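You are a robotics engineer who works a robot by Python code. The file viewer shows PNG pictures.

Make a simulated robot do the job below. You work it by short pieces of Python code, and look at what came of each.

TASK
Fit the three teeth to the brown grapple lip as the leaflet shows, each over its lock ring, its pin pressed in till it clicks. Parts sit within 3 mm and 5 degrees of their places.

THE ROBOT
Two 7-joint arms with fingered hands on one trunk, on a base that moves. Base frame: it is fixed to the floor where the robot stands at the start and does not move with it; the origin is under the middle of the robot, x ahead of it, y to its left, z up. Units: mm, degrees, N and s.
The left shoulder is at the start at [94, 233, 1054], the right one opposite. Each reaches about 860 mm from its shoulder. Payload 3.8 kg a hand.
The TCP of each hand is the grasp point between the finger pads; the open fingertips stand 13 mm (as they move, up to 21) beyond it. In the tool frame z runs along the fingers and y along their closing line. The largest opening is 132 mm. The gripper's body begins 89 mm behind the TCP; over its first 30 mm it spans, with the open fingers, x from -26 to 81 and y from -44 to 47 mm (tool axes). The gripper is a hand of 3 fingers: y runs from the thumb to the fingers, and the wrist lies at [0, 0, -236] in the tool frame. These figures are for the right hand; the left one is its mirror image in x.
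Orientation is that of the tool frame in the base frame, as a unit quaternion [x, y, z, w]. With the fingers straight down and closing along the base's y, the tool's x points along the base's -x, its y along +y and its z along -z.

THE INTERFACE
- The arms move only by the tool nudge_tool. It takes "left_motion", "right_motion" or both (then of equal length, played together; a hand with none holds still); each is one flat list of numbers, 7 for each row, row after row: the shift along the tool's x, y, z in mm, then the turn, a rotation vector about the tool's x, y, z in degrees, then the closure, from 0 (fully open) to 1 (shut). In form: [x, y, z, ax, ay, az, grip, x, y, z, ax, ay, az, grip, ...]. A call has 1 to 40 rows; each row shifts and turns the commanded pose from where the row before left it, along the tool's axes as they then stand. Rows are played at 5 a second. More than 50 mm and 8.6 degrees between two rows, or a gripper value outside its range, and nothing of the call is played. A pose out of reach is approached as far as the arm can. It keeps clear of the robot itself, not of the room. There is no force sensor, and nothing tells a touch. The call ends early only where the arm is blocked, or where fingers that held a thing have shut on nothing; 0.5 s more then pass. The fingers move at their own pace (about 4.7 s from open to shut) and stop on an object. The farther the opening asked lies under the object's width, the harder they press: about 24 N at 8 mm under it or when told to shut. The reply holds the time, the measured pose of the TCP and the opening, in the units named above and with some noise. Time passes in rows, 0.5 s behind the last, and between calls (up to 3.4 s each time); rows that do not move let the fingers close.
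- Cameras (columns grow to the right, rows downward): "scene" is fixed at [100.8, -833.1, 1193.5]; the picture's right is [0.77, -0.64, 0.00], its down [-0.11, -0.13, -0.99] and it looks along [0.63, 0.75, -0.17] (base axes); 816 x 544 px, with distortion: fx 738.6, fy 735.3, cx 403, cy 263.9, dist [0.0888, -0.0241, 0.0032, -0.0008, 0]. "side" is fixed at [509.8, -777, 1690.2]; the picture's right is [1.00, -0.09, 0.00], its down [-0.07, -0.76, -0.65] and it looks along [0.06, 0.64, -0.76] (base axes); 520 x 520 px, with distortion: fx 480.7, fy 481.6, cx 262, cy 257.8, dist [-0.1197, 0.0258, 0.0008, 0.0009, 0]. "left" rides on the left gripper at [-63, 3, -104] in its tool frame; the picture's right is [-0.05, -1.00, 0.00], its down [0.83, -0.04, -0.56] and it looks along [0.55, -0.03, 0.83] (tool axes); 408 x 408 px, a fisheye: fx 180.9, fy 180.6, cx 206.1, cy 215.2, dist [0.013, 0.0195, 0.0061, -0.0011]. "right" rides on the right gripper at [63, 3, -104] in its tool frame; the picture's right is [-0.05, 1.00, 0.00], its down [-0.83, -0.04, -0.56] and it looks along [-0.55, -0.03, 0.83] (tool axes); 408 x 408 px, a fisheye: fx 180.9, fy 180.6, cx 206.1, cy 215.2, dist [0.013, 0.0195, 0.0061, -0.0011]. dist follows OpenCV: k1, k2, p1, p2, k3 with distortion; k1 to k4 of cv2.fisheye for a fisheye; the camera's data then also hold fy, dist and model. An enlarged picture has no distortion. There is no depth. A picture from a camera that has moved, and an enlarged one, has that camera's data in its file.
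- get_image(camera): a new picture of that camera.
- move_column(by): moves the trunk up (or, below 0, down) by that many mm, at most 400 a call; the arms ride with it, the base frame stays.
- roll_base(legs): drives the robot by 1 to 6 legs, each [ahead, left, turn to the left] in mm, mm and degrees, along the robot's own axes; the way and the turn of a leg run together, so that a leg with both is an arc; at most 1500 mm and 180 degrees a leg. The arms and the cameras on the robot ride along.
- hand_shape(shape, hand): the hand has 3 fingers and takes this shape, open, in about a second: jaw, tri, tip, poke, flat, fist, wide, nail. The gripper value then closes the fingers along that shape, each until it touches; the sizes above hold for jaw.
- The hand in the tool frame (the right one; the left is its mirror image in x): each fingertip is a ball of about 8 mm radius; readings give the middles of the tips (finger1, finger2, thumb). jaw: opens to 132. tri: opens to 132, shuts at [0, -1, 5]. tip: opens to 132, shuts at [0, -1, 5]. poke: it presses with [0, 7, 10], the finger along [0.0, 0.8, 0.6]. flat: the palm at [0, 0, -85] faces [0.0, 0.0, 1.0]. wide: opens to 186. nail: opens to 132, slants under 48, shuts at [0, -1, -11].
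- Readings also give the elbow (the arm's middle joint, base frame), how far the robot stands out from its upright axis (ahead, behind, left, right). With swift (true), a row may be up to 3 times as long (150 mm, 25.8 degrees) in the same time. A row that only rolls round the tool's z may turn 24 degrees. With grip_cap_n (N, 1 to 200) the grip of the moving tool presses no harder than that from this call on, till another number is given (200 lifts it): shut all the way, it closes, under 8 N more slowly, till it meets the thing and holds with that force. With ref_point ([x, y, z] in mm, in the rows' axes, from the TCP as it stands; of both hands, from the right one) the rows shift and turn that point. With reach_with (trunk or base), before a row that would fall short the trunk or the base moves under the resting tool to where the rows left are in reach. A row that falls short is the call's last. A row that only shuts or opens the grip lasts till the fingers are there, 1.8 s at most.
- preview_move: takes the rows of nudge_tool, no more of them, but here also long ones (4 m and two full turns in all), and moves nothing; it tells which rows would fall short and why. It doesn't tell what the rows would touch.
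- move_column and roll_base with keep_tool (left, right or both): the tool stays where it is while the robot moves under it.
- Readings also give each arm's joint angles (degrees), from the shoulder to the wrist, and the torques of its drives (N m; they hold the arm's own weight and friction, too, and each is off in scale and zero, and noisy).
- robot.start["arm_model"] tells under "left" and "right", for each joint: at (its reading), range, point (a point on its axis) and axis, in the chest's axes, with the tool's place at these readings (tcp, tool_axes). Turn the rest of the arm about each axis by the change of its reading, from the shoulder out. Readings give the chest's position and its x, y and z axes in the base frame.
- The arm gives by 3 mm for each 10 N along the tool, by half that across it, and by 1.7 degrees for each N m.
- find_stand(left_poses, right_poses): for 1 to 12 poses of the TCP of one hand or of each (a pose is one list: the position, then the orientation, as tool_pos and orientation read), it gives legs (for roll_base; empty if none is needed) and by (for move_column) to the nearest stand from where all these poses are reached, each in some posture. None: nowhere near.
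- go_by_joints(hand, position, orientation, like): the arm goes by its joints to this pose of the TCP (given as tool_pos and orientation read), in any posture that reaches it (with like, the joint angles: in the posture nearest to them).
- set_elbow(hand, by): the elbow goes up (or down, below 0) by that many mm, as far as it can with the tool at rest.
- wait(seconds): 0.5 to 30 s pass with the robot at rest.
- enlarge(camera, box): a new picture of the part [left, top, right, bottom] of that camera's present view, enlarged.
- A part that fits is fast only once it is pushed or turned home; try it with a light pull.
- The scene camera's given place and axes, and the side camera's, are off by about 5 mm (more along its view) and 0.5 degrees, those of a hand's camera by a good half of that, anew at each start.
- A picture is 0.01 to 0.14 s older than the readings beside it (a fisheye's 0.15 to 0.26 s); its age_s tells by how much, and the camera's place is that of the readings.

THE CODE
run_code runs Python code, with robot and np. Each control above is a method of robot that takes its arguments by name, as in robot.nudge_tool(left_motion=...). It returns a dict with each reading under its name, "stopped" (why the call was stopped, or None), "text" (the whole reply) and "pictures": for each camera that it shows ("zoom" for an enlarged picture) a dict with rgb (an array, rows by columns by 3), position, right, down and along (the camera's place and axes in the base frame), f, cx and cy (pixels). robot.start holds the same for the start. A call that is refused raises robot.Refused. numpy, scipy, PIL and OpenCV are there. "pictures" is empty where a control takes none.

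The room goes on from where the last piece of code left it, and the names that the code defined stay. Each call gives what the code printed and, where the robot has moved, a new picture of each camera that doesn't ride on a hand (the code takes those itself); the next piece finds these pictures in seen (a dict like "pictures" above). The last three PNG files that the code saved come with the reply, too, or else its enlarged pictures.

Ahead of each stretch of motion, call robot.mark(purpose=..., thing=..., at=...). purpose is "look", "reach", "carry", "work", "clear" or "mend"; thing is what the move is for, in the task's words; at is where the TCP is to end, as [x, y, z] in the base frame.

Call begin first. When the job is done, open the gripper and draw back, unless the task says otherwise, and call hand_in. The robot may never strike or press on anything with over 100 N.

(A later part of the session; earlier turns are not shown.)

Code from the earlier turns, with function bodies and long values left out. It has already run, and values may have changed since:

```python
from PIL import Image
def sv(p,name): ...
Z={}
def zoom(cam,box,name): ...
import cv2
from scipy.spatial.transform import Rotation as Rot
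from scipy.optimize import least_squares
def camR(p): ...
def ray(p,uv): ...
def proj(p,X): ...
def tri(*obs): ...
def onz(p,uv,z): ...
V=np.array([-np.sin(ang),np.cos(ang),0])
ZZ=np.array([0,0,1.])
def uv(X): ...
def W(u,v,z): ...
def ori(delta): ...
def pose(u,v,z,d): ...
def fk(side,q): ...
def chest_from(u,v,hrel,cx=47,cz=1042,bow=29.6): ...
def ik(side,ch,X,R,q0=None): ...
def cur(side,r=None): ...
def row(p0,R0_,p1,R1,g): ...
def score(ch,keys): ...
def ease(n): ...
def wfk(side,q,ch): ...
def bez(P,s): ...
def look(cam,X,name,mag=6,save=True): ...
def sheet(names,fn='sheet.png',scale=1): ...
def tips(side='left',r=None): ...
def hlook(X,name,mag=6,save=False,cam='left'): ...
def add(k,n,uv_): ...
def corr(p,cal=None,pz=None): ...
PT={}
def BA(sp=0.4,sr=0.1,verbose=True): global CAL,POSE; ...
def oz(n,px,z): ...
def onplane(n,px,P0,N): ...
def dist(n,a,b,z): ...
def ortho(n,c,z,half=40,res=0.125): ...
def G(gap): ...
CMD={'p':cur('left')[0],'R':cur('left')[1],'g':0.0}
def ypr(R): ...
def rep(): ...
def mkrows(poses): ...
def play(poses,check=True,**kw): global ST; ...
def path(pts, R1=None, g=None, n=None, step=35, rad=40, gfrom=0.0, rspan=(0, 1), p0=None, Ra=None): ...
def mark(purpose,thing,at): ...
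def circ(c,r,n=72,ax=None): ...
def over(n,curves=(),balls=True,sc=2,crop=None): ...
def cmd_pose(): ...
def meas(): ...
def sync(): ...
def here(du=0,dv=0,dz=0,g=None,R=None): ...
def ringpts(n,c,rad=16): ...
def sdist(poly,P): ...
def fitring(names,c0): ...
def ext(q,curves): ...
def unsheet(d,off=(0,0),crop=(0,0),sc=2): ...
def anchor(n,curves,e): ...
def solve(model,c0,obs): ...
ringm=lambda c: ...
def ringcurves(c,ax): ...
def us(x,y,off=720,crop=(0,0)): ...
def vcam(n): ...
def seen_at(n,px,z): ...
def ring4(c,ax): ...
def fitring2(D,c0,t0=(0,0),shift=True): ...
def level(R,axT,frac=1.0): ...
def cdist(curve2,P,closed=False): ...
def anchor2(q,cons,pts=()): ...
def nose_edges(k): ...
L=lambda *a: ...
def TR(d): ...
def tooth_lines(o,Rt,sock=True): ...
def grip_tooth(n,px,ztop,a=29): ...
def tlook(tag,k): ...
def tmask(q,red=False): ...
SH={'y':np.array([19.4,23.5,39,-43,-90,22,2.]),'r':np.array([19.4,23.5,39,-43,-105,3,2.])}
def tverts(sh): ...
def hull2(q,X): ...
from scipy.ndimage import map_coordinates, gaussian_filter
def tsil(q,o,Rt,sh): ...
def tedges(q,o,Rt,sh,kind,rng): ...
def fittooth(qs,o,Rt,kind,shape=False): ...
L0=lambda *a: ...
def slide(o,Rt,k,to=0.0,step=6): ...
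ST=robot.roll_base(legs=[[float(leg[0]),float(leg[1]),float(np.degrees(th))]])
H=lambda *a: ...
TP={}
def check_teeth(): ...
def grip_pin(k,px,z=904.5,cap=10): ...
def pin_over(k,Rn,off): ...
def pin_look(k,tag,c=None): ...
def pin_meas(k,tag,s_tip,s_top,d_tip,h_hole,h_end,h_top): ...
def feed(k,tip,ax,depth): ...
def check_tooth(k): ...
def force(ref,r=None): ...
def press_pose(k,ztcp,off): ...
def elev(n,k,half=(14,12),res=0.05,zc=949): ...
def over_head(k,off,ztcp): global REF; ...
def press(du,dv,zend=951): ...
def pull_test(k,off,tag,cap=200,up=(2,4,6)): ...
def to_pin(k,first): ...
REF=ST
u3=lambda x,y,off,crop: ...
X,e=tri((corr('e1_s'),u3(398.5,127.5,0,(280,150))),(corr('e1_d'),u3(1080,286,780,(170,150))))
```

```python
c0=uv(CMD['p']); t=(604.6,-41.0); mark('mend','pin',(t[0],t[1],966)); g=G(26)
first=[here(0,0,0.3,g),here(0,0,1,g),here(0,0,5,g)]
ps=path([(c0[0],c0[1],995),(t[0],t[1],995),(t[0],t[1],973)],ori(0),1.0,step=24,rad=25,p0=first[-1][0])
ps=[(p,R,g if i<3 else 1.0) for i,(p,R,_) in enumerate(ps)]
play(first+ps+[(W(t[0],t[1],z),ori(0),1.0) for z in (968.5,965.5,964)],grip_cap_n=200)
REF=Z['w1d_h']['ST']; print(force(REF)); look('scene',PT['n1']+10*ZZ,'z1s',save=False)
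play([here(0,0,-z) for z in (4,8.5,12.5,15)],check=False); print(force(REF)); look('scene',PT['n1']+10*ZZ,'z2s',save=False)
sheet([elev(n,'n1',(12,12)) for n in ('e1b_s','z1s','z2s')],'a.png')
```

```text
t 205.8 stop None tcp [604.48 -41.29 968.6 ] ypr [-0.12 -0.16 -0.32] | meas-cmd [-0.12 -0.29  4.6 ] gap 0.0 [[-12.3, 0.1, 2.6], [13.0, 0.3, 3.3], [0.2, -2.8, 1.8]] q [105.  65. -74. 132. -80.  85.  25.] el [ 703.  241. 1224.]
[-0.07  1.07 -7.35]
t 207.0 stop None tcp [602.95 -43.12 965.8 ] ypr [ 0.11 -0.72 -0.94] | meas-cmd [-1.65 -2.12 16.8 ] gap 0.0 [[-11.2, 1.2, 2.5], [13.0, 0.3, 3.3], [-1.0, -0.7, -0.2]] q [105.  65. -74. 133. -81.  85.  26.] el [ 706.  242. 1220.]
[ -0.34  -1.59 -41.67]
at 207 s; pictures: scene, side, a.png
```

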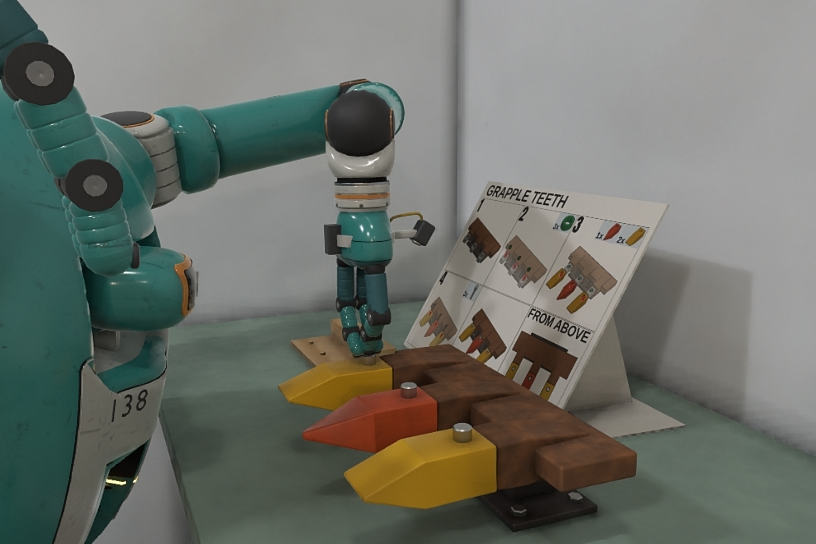

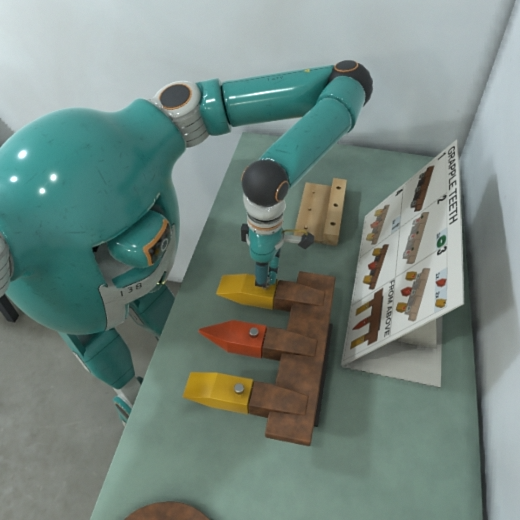

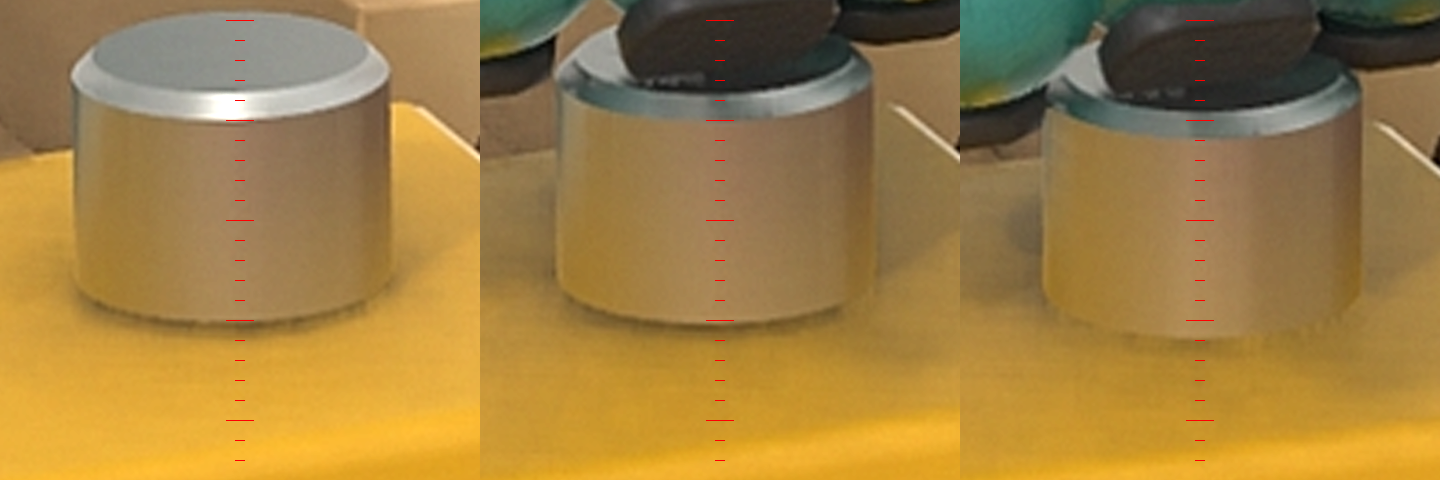

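```python
mark('clear','pin',(604.6,-41,1000))
play([here(0,0,z) for z in (10,24,40,51)],check=False); REF=ST
for k in ('n1','n2','n3'):
    look('scene',PT[k]+12*ZZ,'f'+k+'_s',save=False); look('side',PT[k]+12*ZZ,'f'+k+'_d',save=False)
check_teeth()
print('tooth weight',force(Z['tB2_h']['ST'],Z['tB3_h']['ST']))
sheet([elev('f'+k+'_s',k,(12,12)) for k in ('n1','n2','n3')],'a.png')
ims=[ortho('f'+k+'_d',uv(PT[k]),955.3,12,0.05) for k in ('n1','n2','n3')]
for im in ims: cv2.circle(im,(240,240),140,(255,0,0),1)
sheet(ims,'b.png')
```

```text
t 209.0 stop None tcp [603.69 -41.11 999.7 ] ypr [-0.01 -0.13 -0.1 ] | meas-cmd [-0.91 -0.11 -0.3 ] gap 0.0 [[-12.6, 3.4, 4.4], [12.3, 2.2, 3.9], [0.5, -5.4, 1.3]] q [108.  66. -70. 131. -75.  88.  24.] el [ 700.  242. 1238.]
tooth [604.61 -42.59 943.78] ypr [0.   0.07 0.77] med 0.107 [95, 160] 
n1 [-0.62 -0.2   7.31]
tooth [ 604.04 -153.4   944.64] ypr [-0.1  -1.35  0.73] med 0.062 [73, 126] 
n2 [-1.21 -0.85  8.15]
tooth [ 604.2  -262.8   944.39] ypr [ 0.05 -1.52  0.67] med 0.122 [186, 178] 
n3 [-1.01 -0.06  7.82]
tooth weight [0.3  0.02 9.07]
at 209 s; pictures: scene, side, a.png, b.png
```

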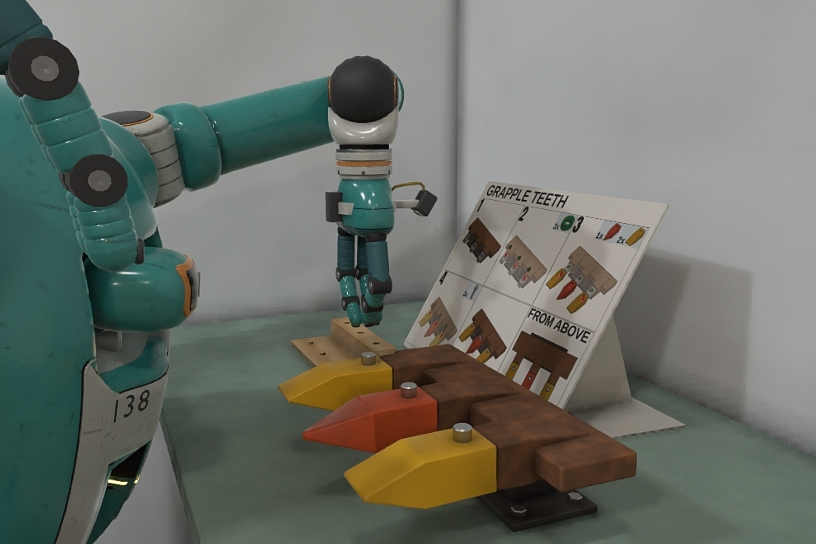

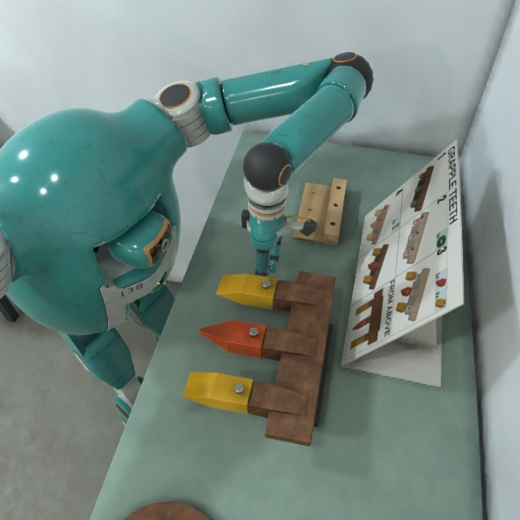

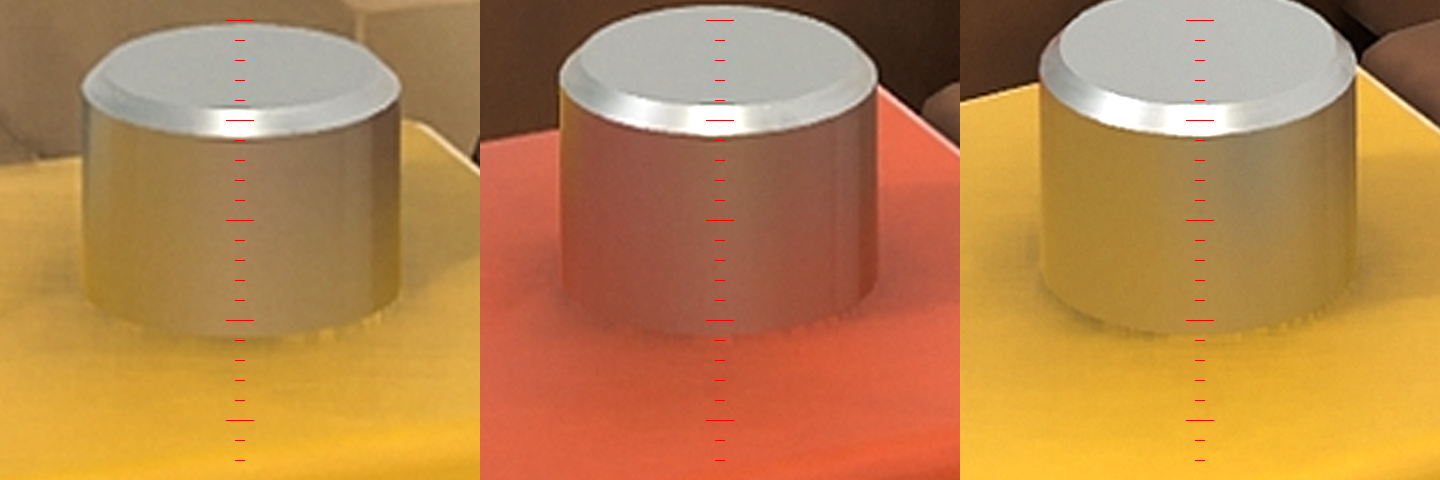

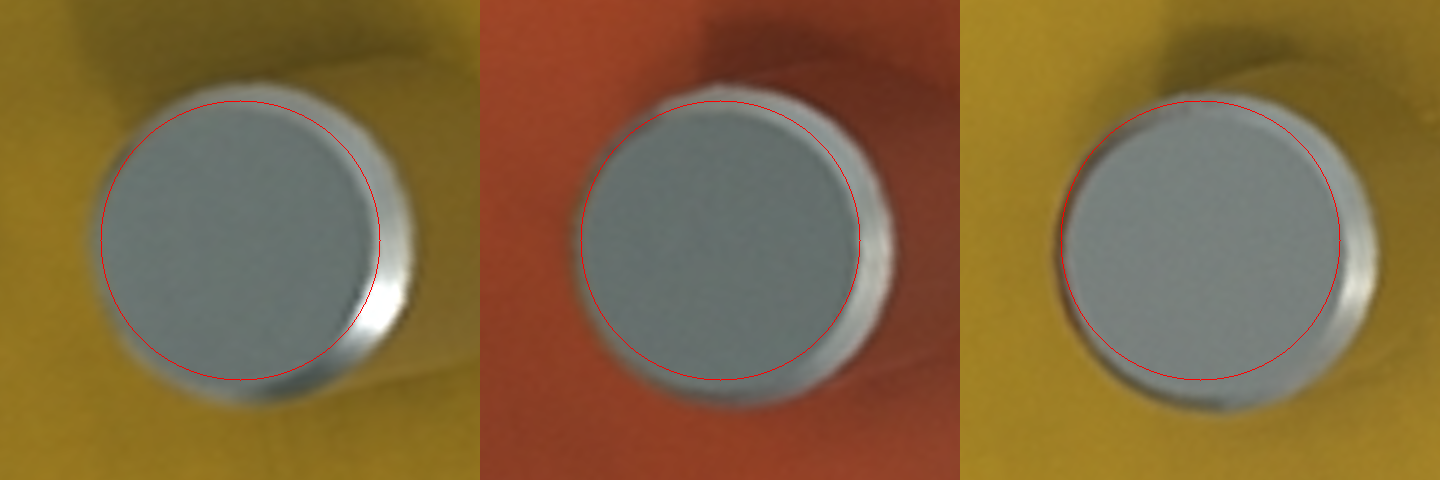

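```python
ST=robot.wait(seconds=6)
check_teeth()
look('scene',PT['n1']+12*ZZ,'gn1_s',save=False)
a=[elev(n,'n1',(24,11),0.16) for n in ('w1f_s','x10','x11','e1_s','gn1_s')]
b=[elev(n,'n2',(24,11),0.16) for n in ('w2d_s','x20','x21','e2_s','fn2_s')]
c=[elev(n,'n3',(24,11),0.16) for n in ('y2','x30','x31','fn3_s','y1')]
Image.fromarray(np.vstack([np.hstack(a),np.hstack(b),np.hstack(c)])).save('a.png')
for k,kind,ns in (('n1','y',('w1e_s','w1f_s','x10','x11','e1_s','z1s','z2s','fn1_s','gn1_s')),('n2','r',('w2c_s','w2d_s','x20','x21','e2_s','fn2_s')),('n3','y',('w3c_s','y1','y2','x30','x31','fn3_s'))):
    for n in ns:
        q=corr(n); o,Rt=TP[k]; E=tedges(q,o,Rt,SH[kind],kind,14); piv=o+Rt.apply([-16,0,-7.5])
        def f(x):
            d=Rot.from_rotvec(np.radians(x[0])*V); return cdist(tsil(q,piv+d.apply(o-piv),d*Rt,SH[kind]),E,True)
        s=least_squares(f,[0.],loss='soft_l1',jac=lambda x:((f(x+0.02)-f(x-0.02))/0.04)[:,None])
        print(k,n,round((TR(0).inv()*Rt).as_euler('ZYX',degrees=True)[1]+s.x[0],2),len(E))
```

```text
tooth [604.63 -42.67 943.77] ypr [-0.01  0.11  0.84] med 0.089 [95, 148] 
n1 [-0.59 -0.28  7.3 ]
tooth [ 604.12 -153.02  944.25] ypr [-0.01 -1.13  0.21] med 0.06 [74, 125] 
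n2 [-1.13 -0.47  7.76]
tooth [ 604.2  -262.8   944.38] ypr [ 0.06 -1.52  0.67] med 0.114 [185, 178] 
n3 [-1.01 -0.06  7.82]
n1 w1e_s -1.48 41
n1 w1f_s 0.08 42
n1 x10 -1.4 34
n1 x11 -1.44 41
n1 e1_s -1.55 99
n1 z1s -1.57 69
n1 z2s 0.08 70
n1 fn1_s 0.03 64
n1 gn1_s 0.03 66
n2 w2c_s -2.69 17
n2 w2d_s -1.14 6
n2 x20 0.16 2
n2 x21 -1.04 6
n2 e2_s -2.31 28
n2 fn2_s -2.26 25
n3 w3c_s -1.65 75
n3 y1 -1.82 55
n3 y2 -0.14 36
n3 x30 -0.86 32
n3 x31 -1.71 45
n3 fn3_s -1.91 66
at 215 s; pictures: scene, side, a.png
```

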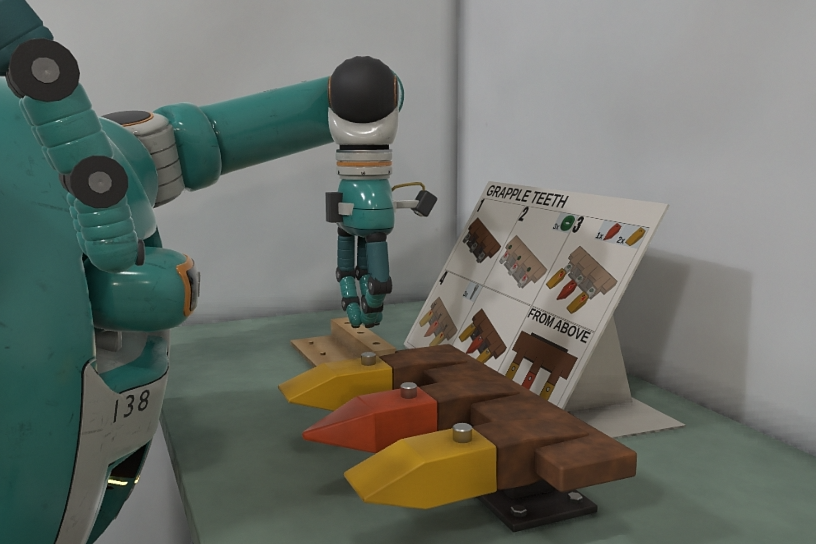

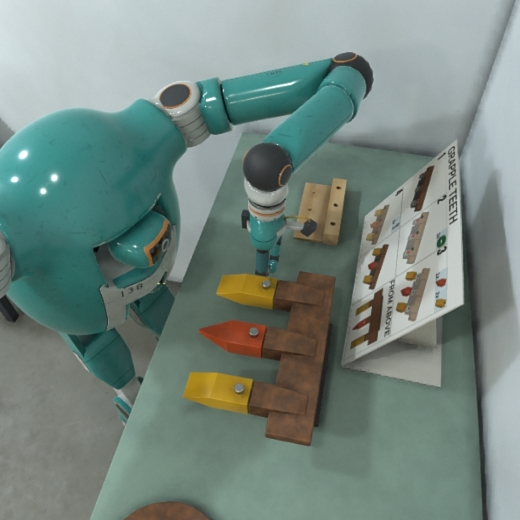

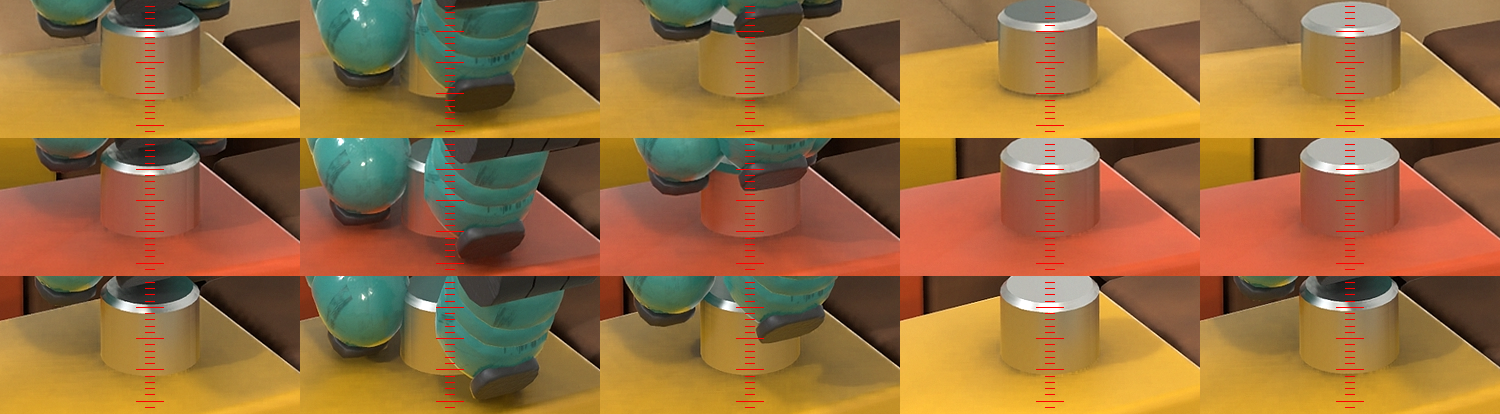

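```python
def repress(k,zend,first=[]):
    t=uv(PT[k])+[-0.4,2.0,0]; mark('mend','pin',(t[0],t[1],966)); p0=first[-1][0] if first else CMD['p']; c0=uv(p0)
    pts=([(c0[0],c0[1],992)] if first else [])+[(t[0],t[1],992),(t[0],t[1],974)]
    ps=path(pts,ori(0),1.0,step=20,rad=20,p0=p0)
    play(first+ps+[(W(t[0],t[1],974+(zend-974)*s),ori(0),1.0) for s in ease(7)]); print(force(REF))
REF=Z['w2c_h']['ST']; repress('n2',945); look('scene',PT['n2']+12*ZZ,'h2s',save=False)
REF=Z['w3c_h']['ST']; repress('n3',943,[here(0,0,z) for z in (10,22,31)]); look('scene',PT['n3']+12*ZZ,'h3s',save=False)
play([here(0,0,z) for z in (10,23,38,52,60)],check=False)
check_teeth()
for k in ('n1','n2','n3'): look('scene',PT[k]+12*ZZ,'j'+k+'_s',save=False)
sheet([elev('h2s','n2',(12,12),0.08),elev('h3s','n3',(12,12),0.08)]+[elev('j'+k+'_s',k,(12,12),0.08) for k in ('n1','n2','n3')],'a.png')
```

```text
t 218.0 stop None tcp [ 603.9  -148.73  964.8 ] ypr [-0.   -0.44 -0.63] | meas-cmd [-0.95  1.83 19.8 ] gap 0.0 [[-12.4, 1.9, 4.1], [11.8, 1.9, 3.6], [0.3, 1.0, -1.9]] q [109.  45. -76. 114. -82.  86.  26.] el [ 709.  131. 1213.]
[ -0.93  -8.71 -46.79]
t 221.6 stop None tcp [ 603.72 -260.54  963.4 ] ypr [ 0.11 -0.56 -0.61] | meas-cmd [-1.1  0.2 20.4] gap 0.0 [[-12.9, 2.9, 4.7], [11.8, 1.1, 4.3], [0.2, 1.7, -1.6]] q [113.  27. -78.  89. -82.  87.  20.] el [ 675.   29. 1206.]
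[ -1.97  -6.14 -44.76]
t 223.1 stop None tcp [ 604.4  -260.02 1002.  ] ypr [-0.12 -0.13 -0.1 ] | meas-cmd [-0.42  0.72 -1.  ] gap 0.0 [[-13.0, 1.3, 4.3], [11.8, 1.1, 4.3], [-0.1, 1.1, -0.1]] q [117.  28. -75.  88. -78.  91.  19.] el [ 674.   30. 1230.]
tooth [603.61 -42.83 943.98] ypr [2.61 0.71 0.35] med 0.035 [96, 43] 
n1 [-1.62 -0.44  7.52]
tooth [ 604.42 -154.    944.45] ypr [-0.58 -1.25  0.41] med 0.042 [73, 21] 
n2 [-0.83 -1.45  7.96]
tooth [ 604.26 -263.14  944.48] ypr [-0.13 -1.54  0.85] med 0.089 [183, 151] 
n3 [-0.96 -0.4   7.91]
at 223 s; pictures: scene, side, a.png
```

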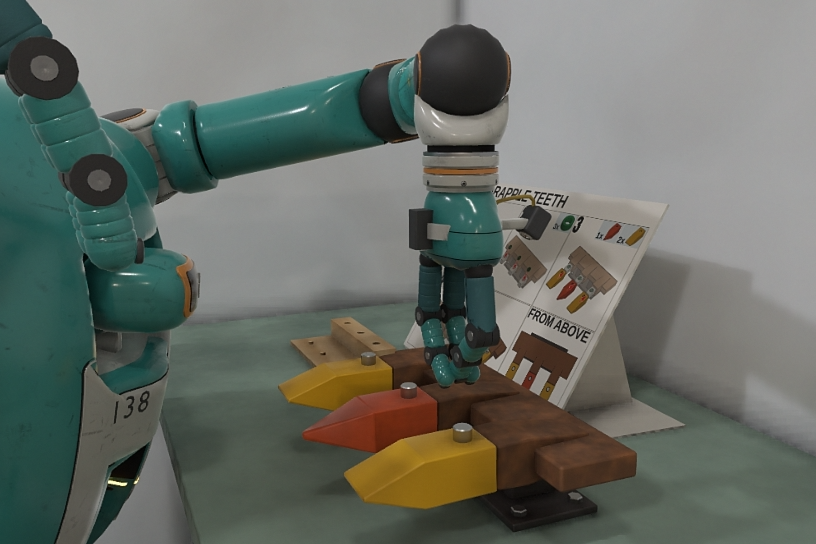

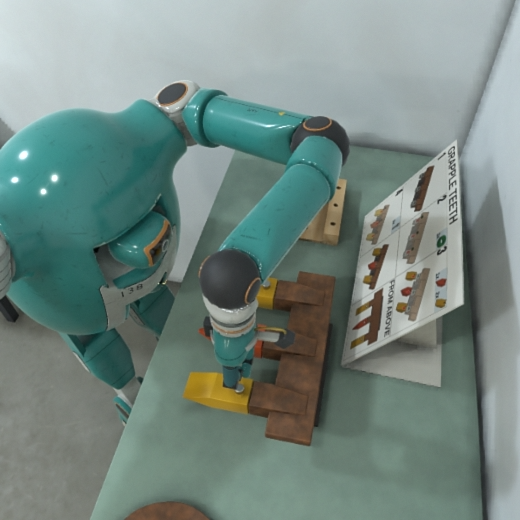

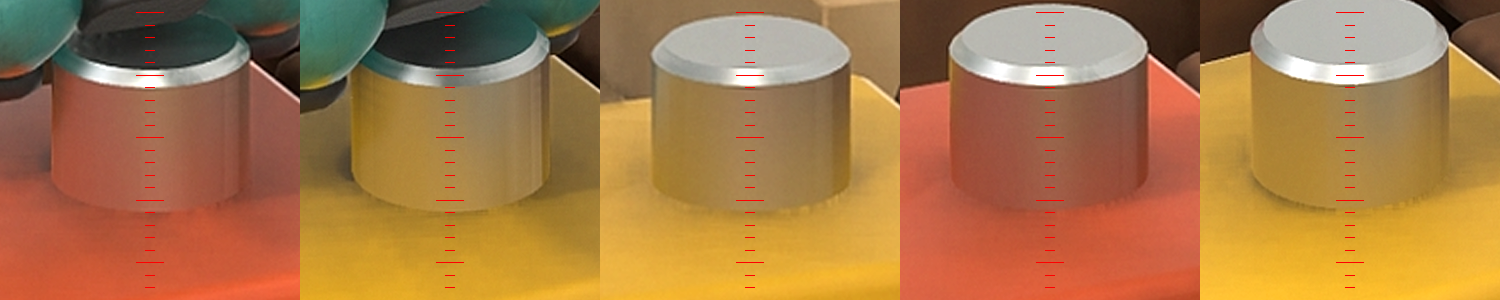

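```python
def pinedges(n,k):
    im=elev(n,k,(12,12),0.05).astype(float); out=[]
    q=corr(n); g=im.sum(2)
    col=np.mean(g[:,[205,210,215,220,260,265,270,275]],1); d=np.gradient(gaussian_filter(col,2))
    i=100+np.argmin(d[100:160]); out.append(961-i*0.05)
    for rows in ((120,150),(230,270)):
        pr=im[rows[0]:rows[1]].mean(0); e=np.linalg.norm(np.gradient(gaussian_filter(pr,(2,0)),axis=0),axis=1)
        out+=[(65+np.argmax(e[65:90]))*0.05-12,(388+np.argmax(e[388:412]))*0.05-12]
    return np.array(out)
for k,ns in (('n1',('w1f_s','e1_s','z1s','z2s','fn1_s','jn1_s')),('n2',('w2d_s','e2_s','fn2_s','h2s','jn2_s')),('n3',('y1','y2','fn3_s','h3s','jn3_s'))):
    for n in ns: print(k,n,pinedges(n,k))
def mix(a,b):
    A=cv2.cvtColor(np.asarray(Z[a]['rgb']).astype(np.uint8),cv2.COLOR_RGB2GRAY); B=cv2.cvtColor(np.asarray(Z[b]['rgb']).astype(np.uint8),cv2.COLOR_RGB2GRAY)
    ed=lambda n:np.clip(np.sqrt(sum((x**2).sum(2) for x in np.gradient(cv2.resize(gaussian_filter(np.asarray(Z[n]['rgb']).astype(np.float32),(0.6,0.6,0)),None,fx=2,fy=2,interpolation=cv2.INTER_CUBIC),axis=(0,1))))*30,0,255)
    return np.dstack([ed(a),ed(b),ed(b)]).astype(np.uint8)
Image.fromarray(mix('h3s','jn3_s')[300:1084,50:1600]).save('a.png')
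```

```text
n1 w1f_s [954.15  -8.     7.9   -8.05   7.95]
n1 e1_s [955.05  -8.05   7.5   -8.15   7.5 ]
n1 z1s [955.95  -7.9    7.65  -8.2    7.8 ]
n1 z2s [955.1   -7.95   8.1   -7.9    8.05]
n1 fn1_s [954.2   -7.55   8.    -7.85   8.  ]
n1 jn1_s [954.2   -7.55   8.    -7.9    8.  ]
n2 w2d_s [954.15  -8.     7.85  -8.     7.9 ]
n2 e2_s [954.35  -7.85   7.9   -7.95   7.9 ]
n2 fn2_s [954.3   -7.85   7.85  -7.95   7.9 ]
n2 h2s [954.1   -7.9    7.9   -7.95   7.95]
n2 jn2_s [954.25  -7.9    7.8   -8.     7.85]
n3 y1 [954.45  -8.15   7.7   -8.15   7.8 ]
n3 y2 [954.1   -7.95   7.85  -7.95   7.75]
n3 fn3_s [954.3   -8.     7.8   -7.75   7.8 ]
n3 h3s [954.15  -8.3    7.9   -7.9    7.4 ]
n3 jn3_s [954.35  -7.95   7.9   -7.7    7.8 ]
at 223 s; pictures: a.png
```

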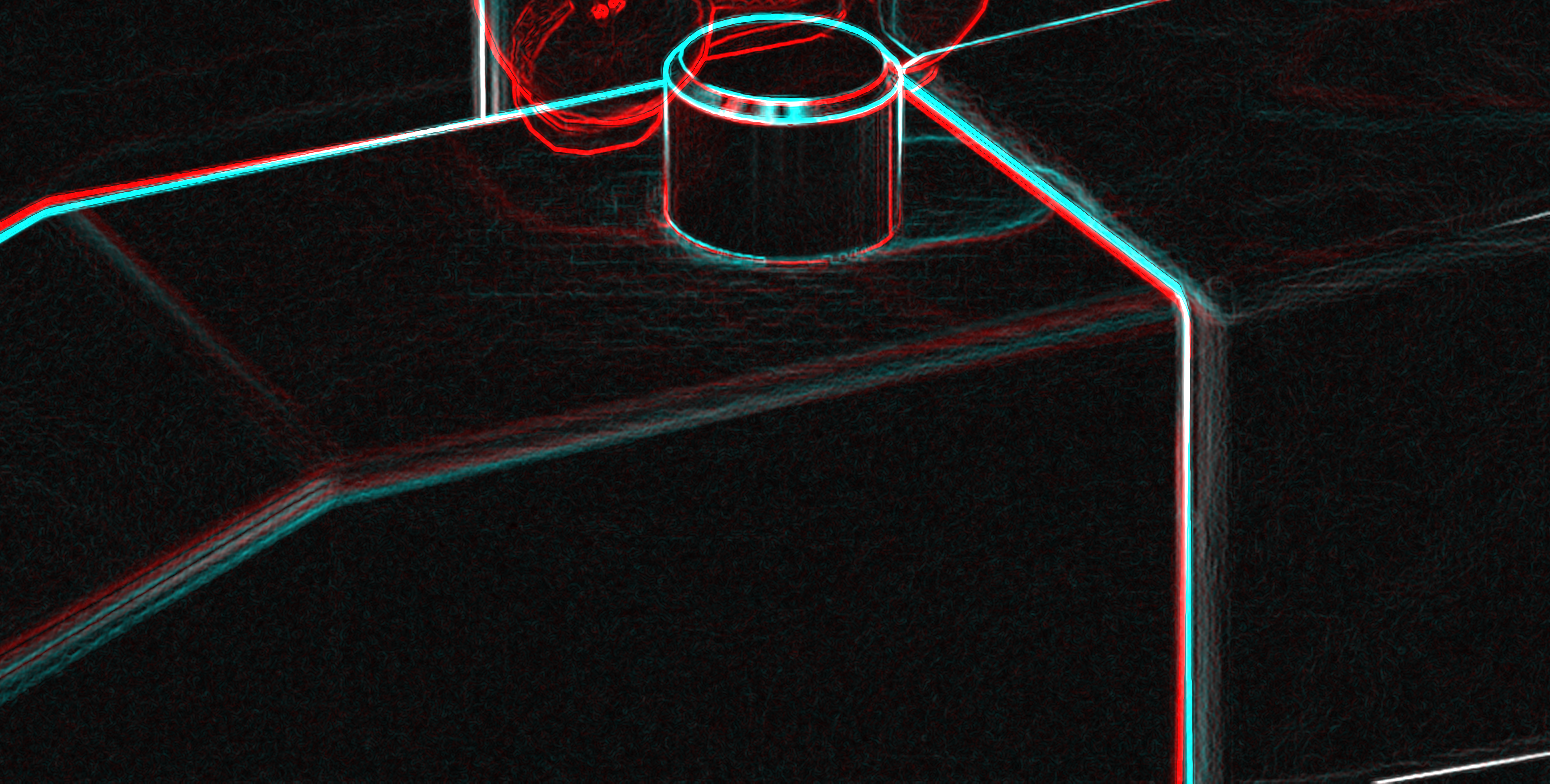

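```python
sheet(['l23','l45','l6'],'b.png')
ims=[]
for k in ('n1','n2','n3'):
    look('scene',PT[k]+20*ZZ,'kk'+k,save=False); ims.append(elev('kk'+k,k,(18,16),0.07))
sheet(ims,'a.png')
sheet(['kkn1','kkn2','kkn3'],'c.png')
```

```text
at 223 s; pictures: a.png
```

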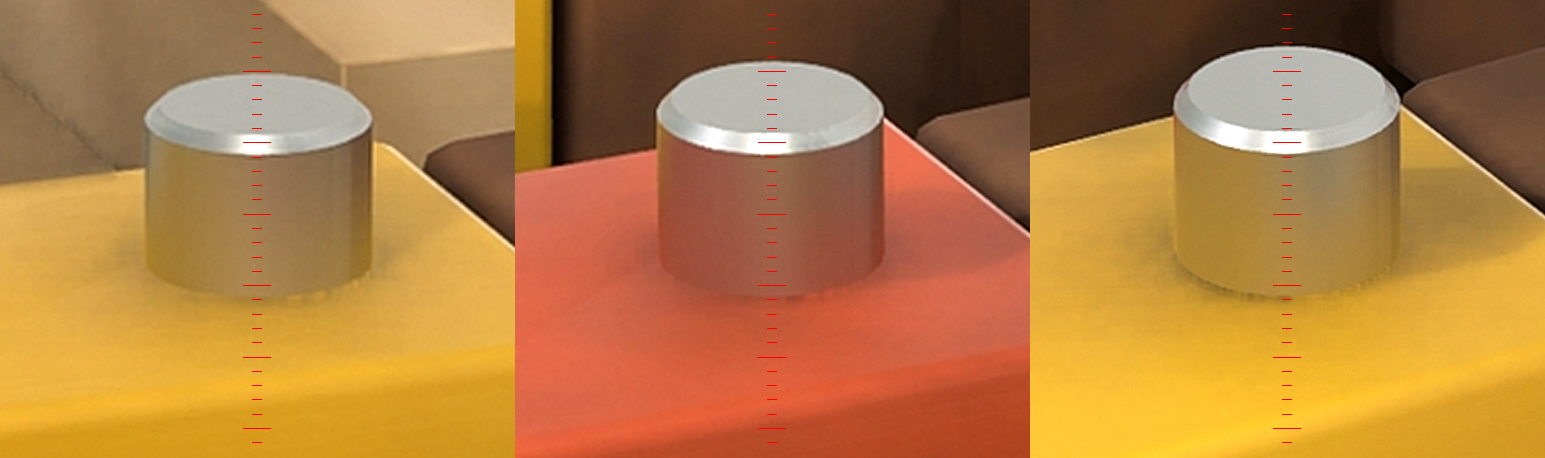

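View b.png

```text
The path b.png is not an absolute path, it should start with `/`. Maybe you meant /b.png?
```

```python
import os; print(os.getcwd(), [f for f in os.listdir('.') if f.endswith('png')][:80])
sheet(['l23','l45','l6'],'leaf_again.png')
sheet(['kkn1','kkn2','kkn3'],'pins_again.png')
```

```text
/workdir/runs/start0 ['l45.png', 's_tray.png', 'd_tray.png', 'd_n3.png', 'd_n2.png', 'b_d.png', 'l6.png', 'd_n1.png', 'a.png', 'd_nose.png', 'lz.png', 'c.png', 'lf1.png', 'lf2.png', 'l23.png', 's_red.png', 'd_hand.png', 'd_red.png', 's_teeth.png', 'd_teeth.png', 'b_s.png', 's_n3.png', 's_nose.png', 's_n12.png', 'b.png']
at 223 s; pictures: none, as the robot has not moved
```

View /workdir/runs/start0/leaf_again.png

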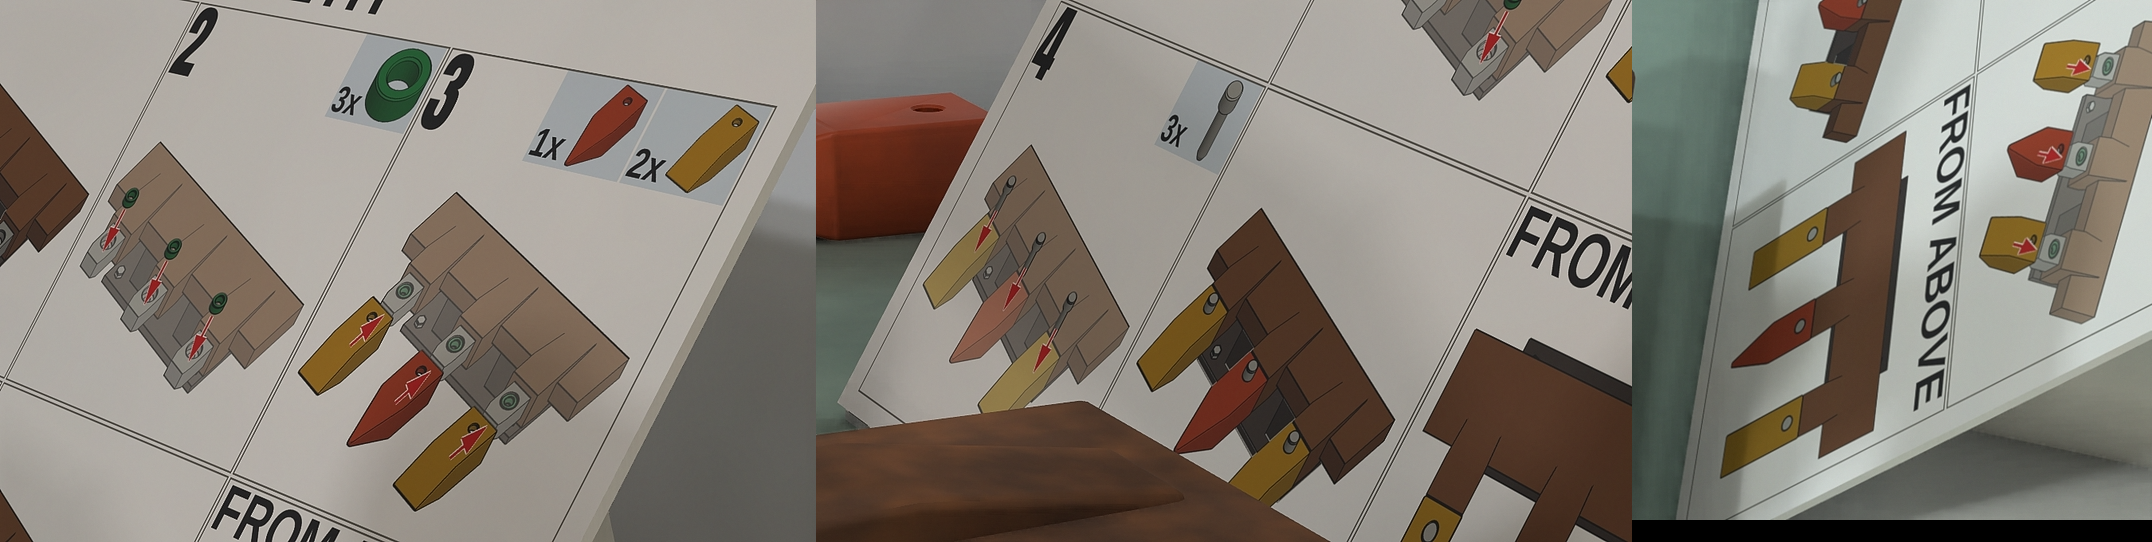

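View /workdir/runs/start0/pins_again.png

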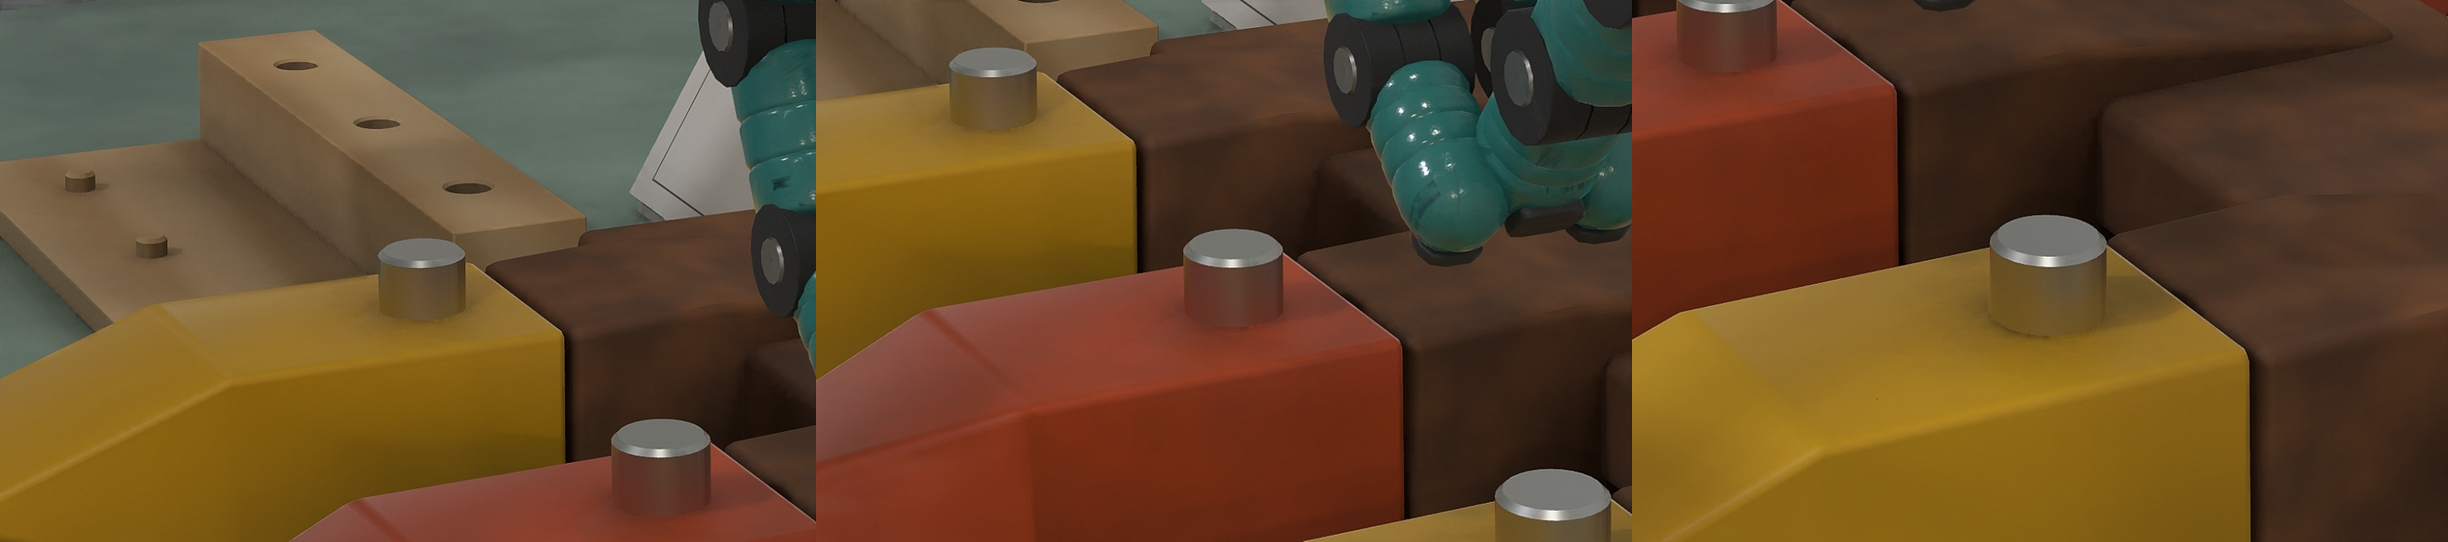

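```python
for n in ['w1d_s','w1e_s','w1f_s','x10','x11','e1_s','e1b_s','y1','y2','z1s','z2s','fn1_s','gn1_s','h2s','h3s','jn1_s','jn2_s','jn3_s','x20','x21','x30','x31','e2_s']:
    q=Z[n]; s=q['ST']; print(n,s['t'],np.round(uv(np.array(s['left_tool_pos'])),1),s['left_finger_gap'],s['left_fingertips'])
sheet(['w1f_s','x10','x11'],'a.png')
sheet(['e1_s','z1s','z2s'],'b.png')
sheet(['x20','x21','x31'],'c.png')
```

```text
w1d_s 141.4 [604.1 -36.9 985.1] 0.1 [[-11.9, 3.7, 4.1], [11.9, 3.1, 3.6], [0.1, -3.1, 2.0]]
w1e_s 143.0 [605.2 -40.  968.5] 0.1 [[-11.9, 3.7, 4.1], [11.9, 3.1, 3.6], [-0.5, 0.7, -0.2]]
w1f_s 143.9 [604.8 -41.4 967.2] 0.1 [[-12.5, 4.1, 4.4], [11.9, 3.1, 3.6], [-0.5, 0.7, -0.2]]
x10 147.7 [603.6 -45.3 957.8] 10.9 [[-12.0, 9.1, 4.1], [11.9, 4.1, 4.2], [-0.4, -13.4, 1.9]]
x11 148.9 [604.2 -45.1 966.9] 2.0 [[-12.0, 0.4, 2.2], [12.4, -0.3, 3.1], [-0.1, -7.0, 0.7]]
e1_s 153.1 [710.  274.1 927.3] 34.5 [[-11.6, 25.0, 5.2], [11.6, 24.6, 5.3], [-0.2, -25.9, 4.0]]
e1b_s 179.7 [712.8 337.5 927.8] 34.7 [[-12.0, 26.3, 4.9], [12.3, 24.9, 5.1], [-0.4, -25.7, 3.5]]
y1 196.3 [ 604.2 -260.2  966.1] 0.0 [[-12.3, 1.2, 3.6], [11.8, 2.5, 3.1], [-0.1, 0.2, -0.1]]
y2 197.0 [ 605.2 -259.2  966.3] 0.0 [[-11.6, 3.8, 4.3], [11.8, 2.5, 3.1], [-0.1, 0.2, -0.1]]
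z1s 205.8 [604.5 -41.3 968.6] 0.0 [[-12.3, 0.1, 2.6], [13.0, 0.3, 3.3], [0.2, -2.8, 1.8]]
z2s 207.0 [602.9 -43.1 965.8] 0.0 [[-11.2, 1.2, 2.5], [13.0, 0.3, 3.3], [-1.0, -0.7, -0.2]]
fn1_s 209.0 [603.7 -41.1 999.7] 0.0 [[-12.6, 3.4, 4.4], [12.3, 2.2, 3.9], [0.5, -5.4, 1.3]]
gn1_s 215.0 [603.7 -41.1 999.4] 0.0 [[-12.6, 3.4, 4.4], [11.8, 3.3, 5.4], [0.1, -5.0, 3.3]]
h2s 218.0 [ 603.9 -148.7  964.8] 0.0 [[-12.4, 1.9, 4.1], [11.8, 1.9, 3.6], [0.3, 1.0, -1.9]]
h3s 221.6 [ 603.7 -260.5  963.4] 0.0 [[-12.9, 2.9, 4.7], [11.8, 1.1, 4.3], [0.2, 1.7, -1.6]]
jn1_s 223.1 [ 604.4 -260.  1002. ] 0.0 [[-13.0, 1.3, 4.3], [11.8, 1.1, 4.3], [-0.1, 1.1, -0.1]]
jn2_s 223.1 [ 604.4 -260.  1002. ] 0.0 [[-13.0, 1.3, 4.3], [11.8, 1.1, 4.3], [-0.1, 1.1, -0.1]]
jn3_s 223.1 [ 604.4 -260.  1002. ] 0.0 [[-13.0, 1.3, 4.3], [11.8, 1.1, 4.3], [-0.1, 1.1, -0.1]]
x20 172.8 [ 604.1 -154.1  958. ] 12.1 [[-11.8, 10.1, 4.2], [12.3, 6.1, 4.4], [0.1, -13.7, 1.7]]
x21 173.9 [ 603.8 -153.5  963.5] 5.0 [[-11.4, 7.7, 4.6], [12.2, 0.3, 2.7], [-0.1, -7.1, -0.2]]
x30 200.4 [ 604.2 -264.6  957.6] 11.7 [[-12.4, 8.7, 4.8], [11.5, 8.1, 3.8], [-0.5, -14.1, 2.4]]
x31 201.3 [ 604.9 -264.6  963.5] 9.2 [[-12.6, 8.1, 3.9], [11.9, 6.0, 4.9], [0.9, -9.7, 0.1]]
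e2_s 179.7 [712.8 337.5 927.8] 34.7 [[-12.0, 26.3, 4.9], [12.3, 24.9, 5.1], [-0.4, -25.7, 3.5]]
at 223 s; pictures: none, as the robot has not moved
```

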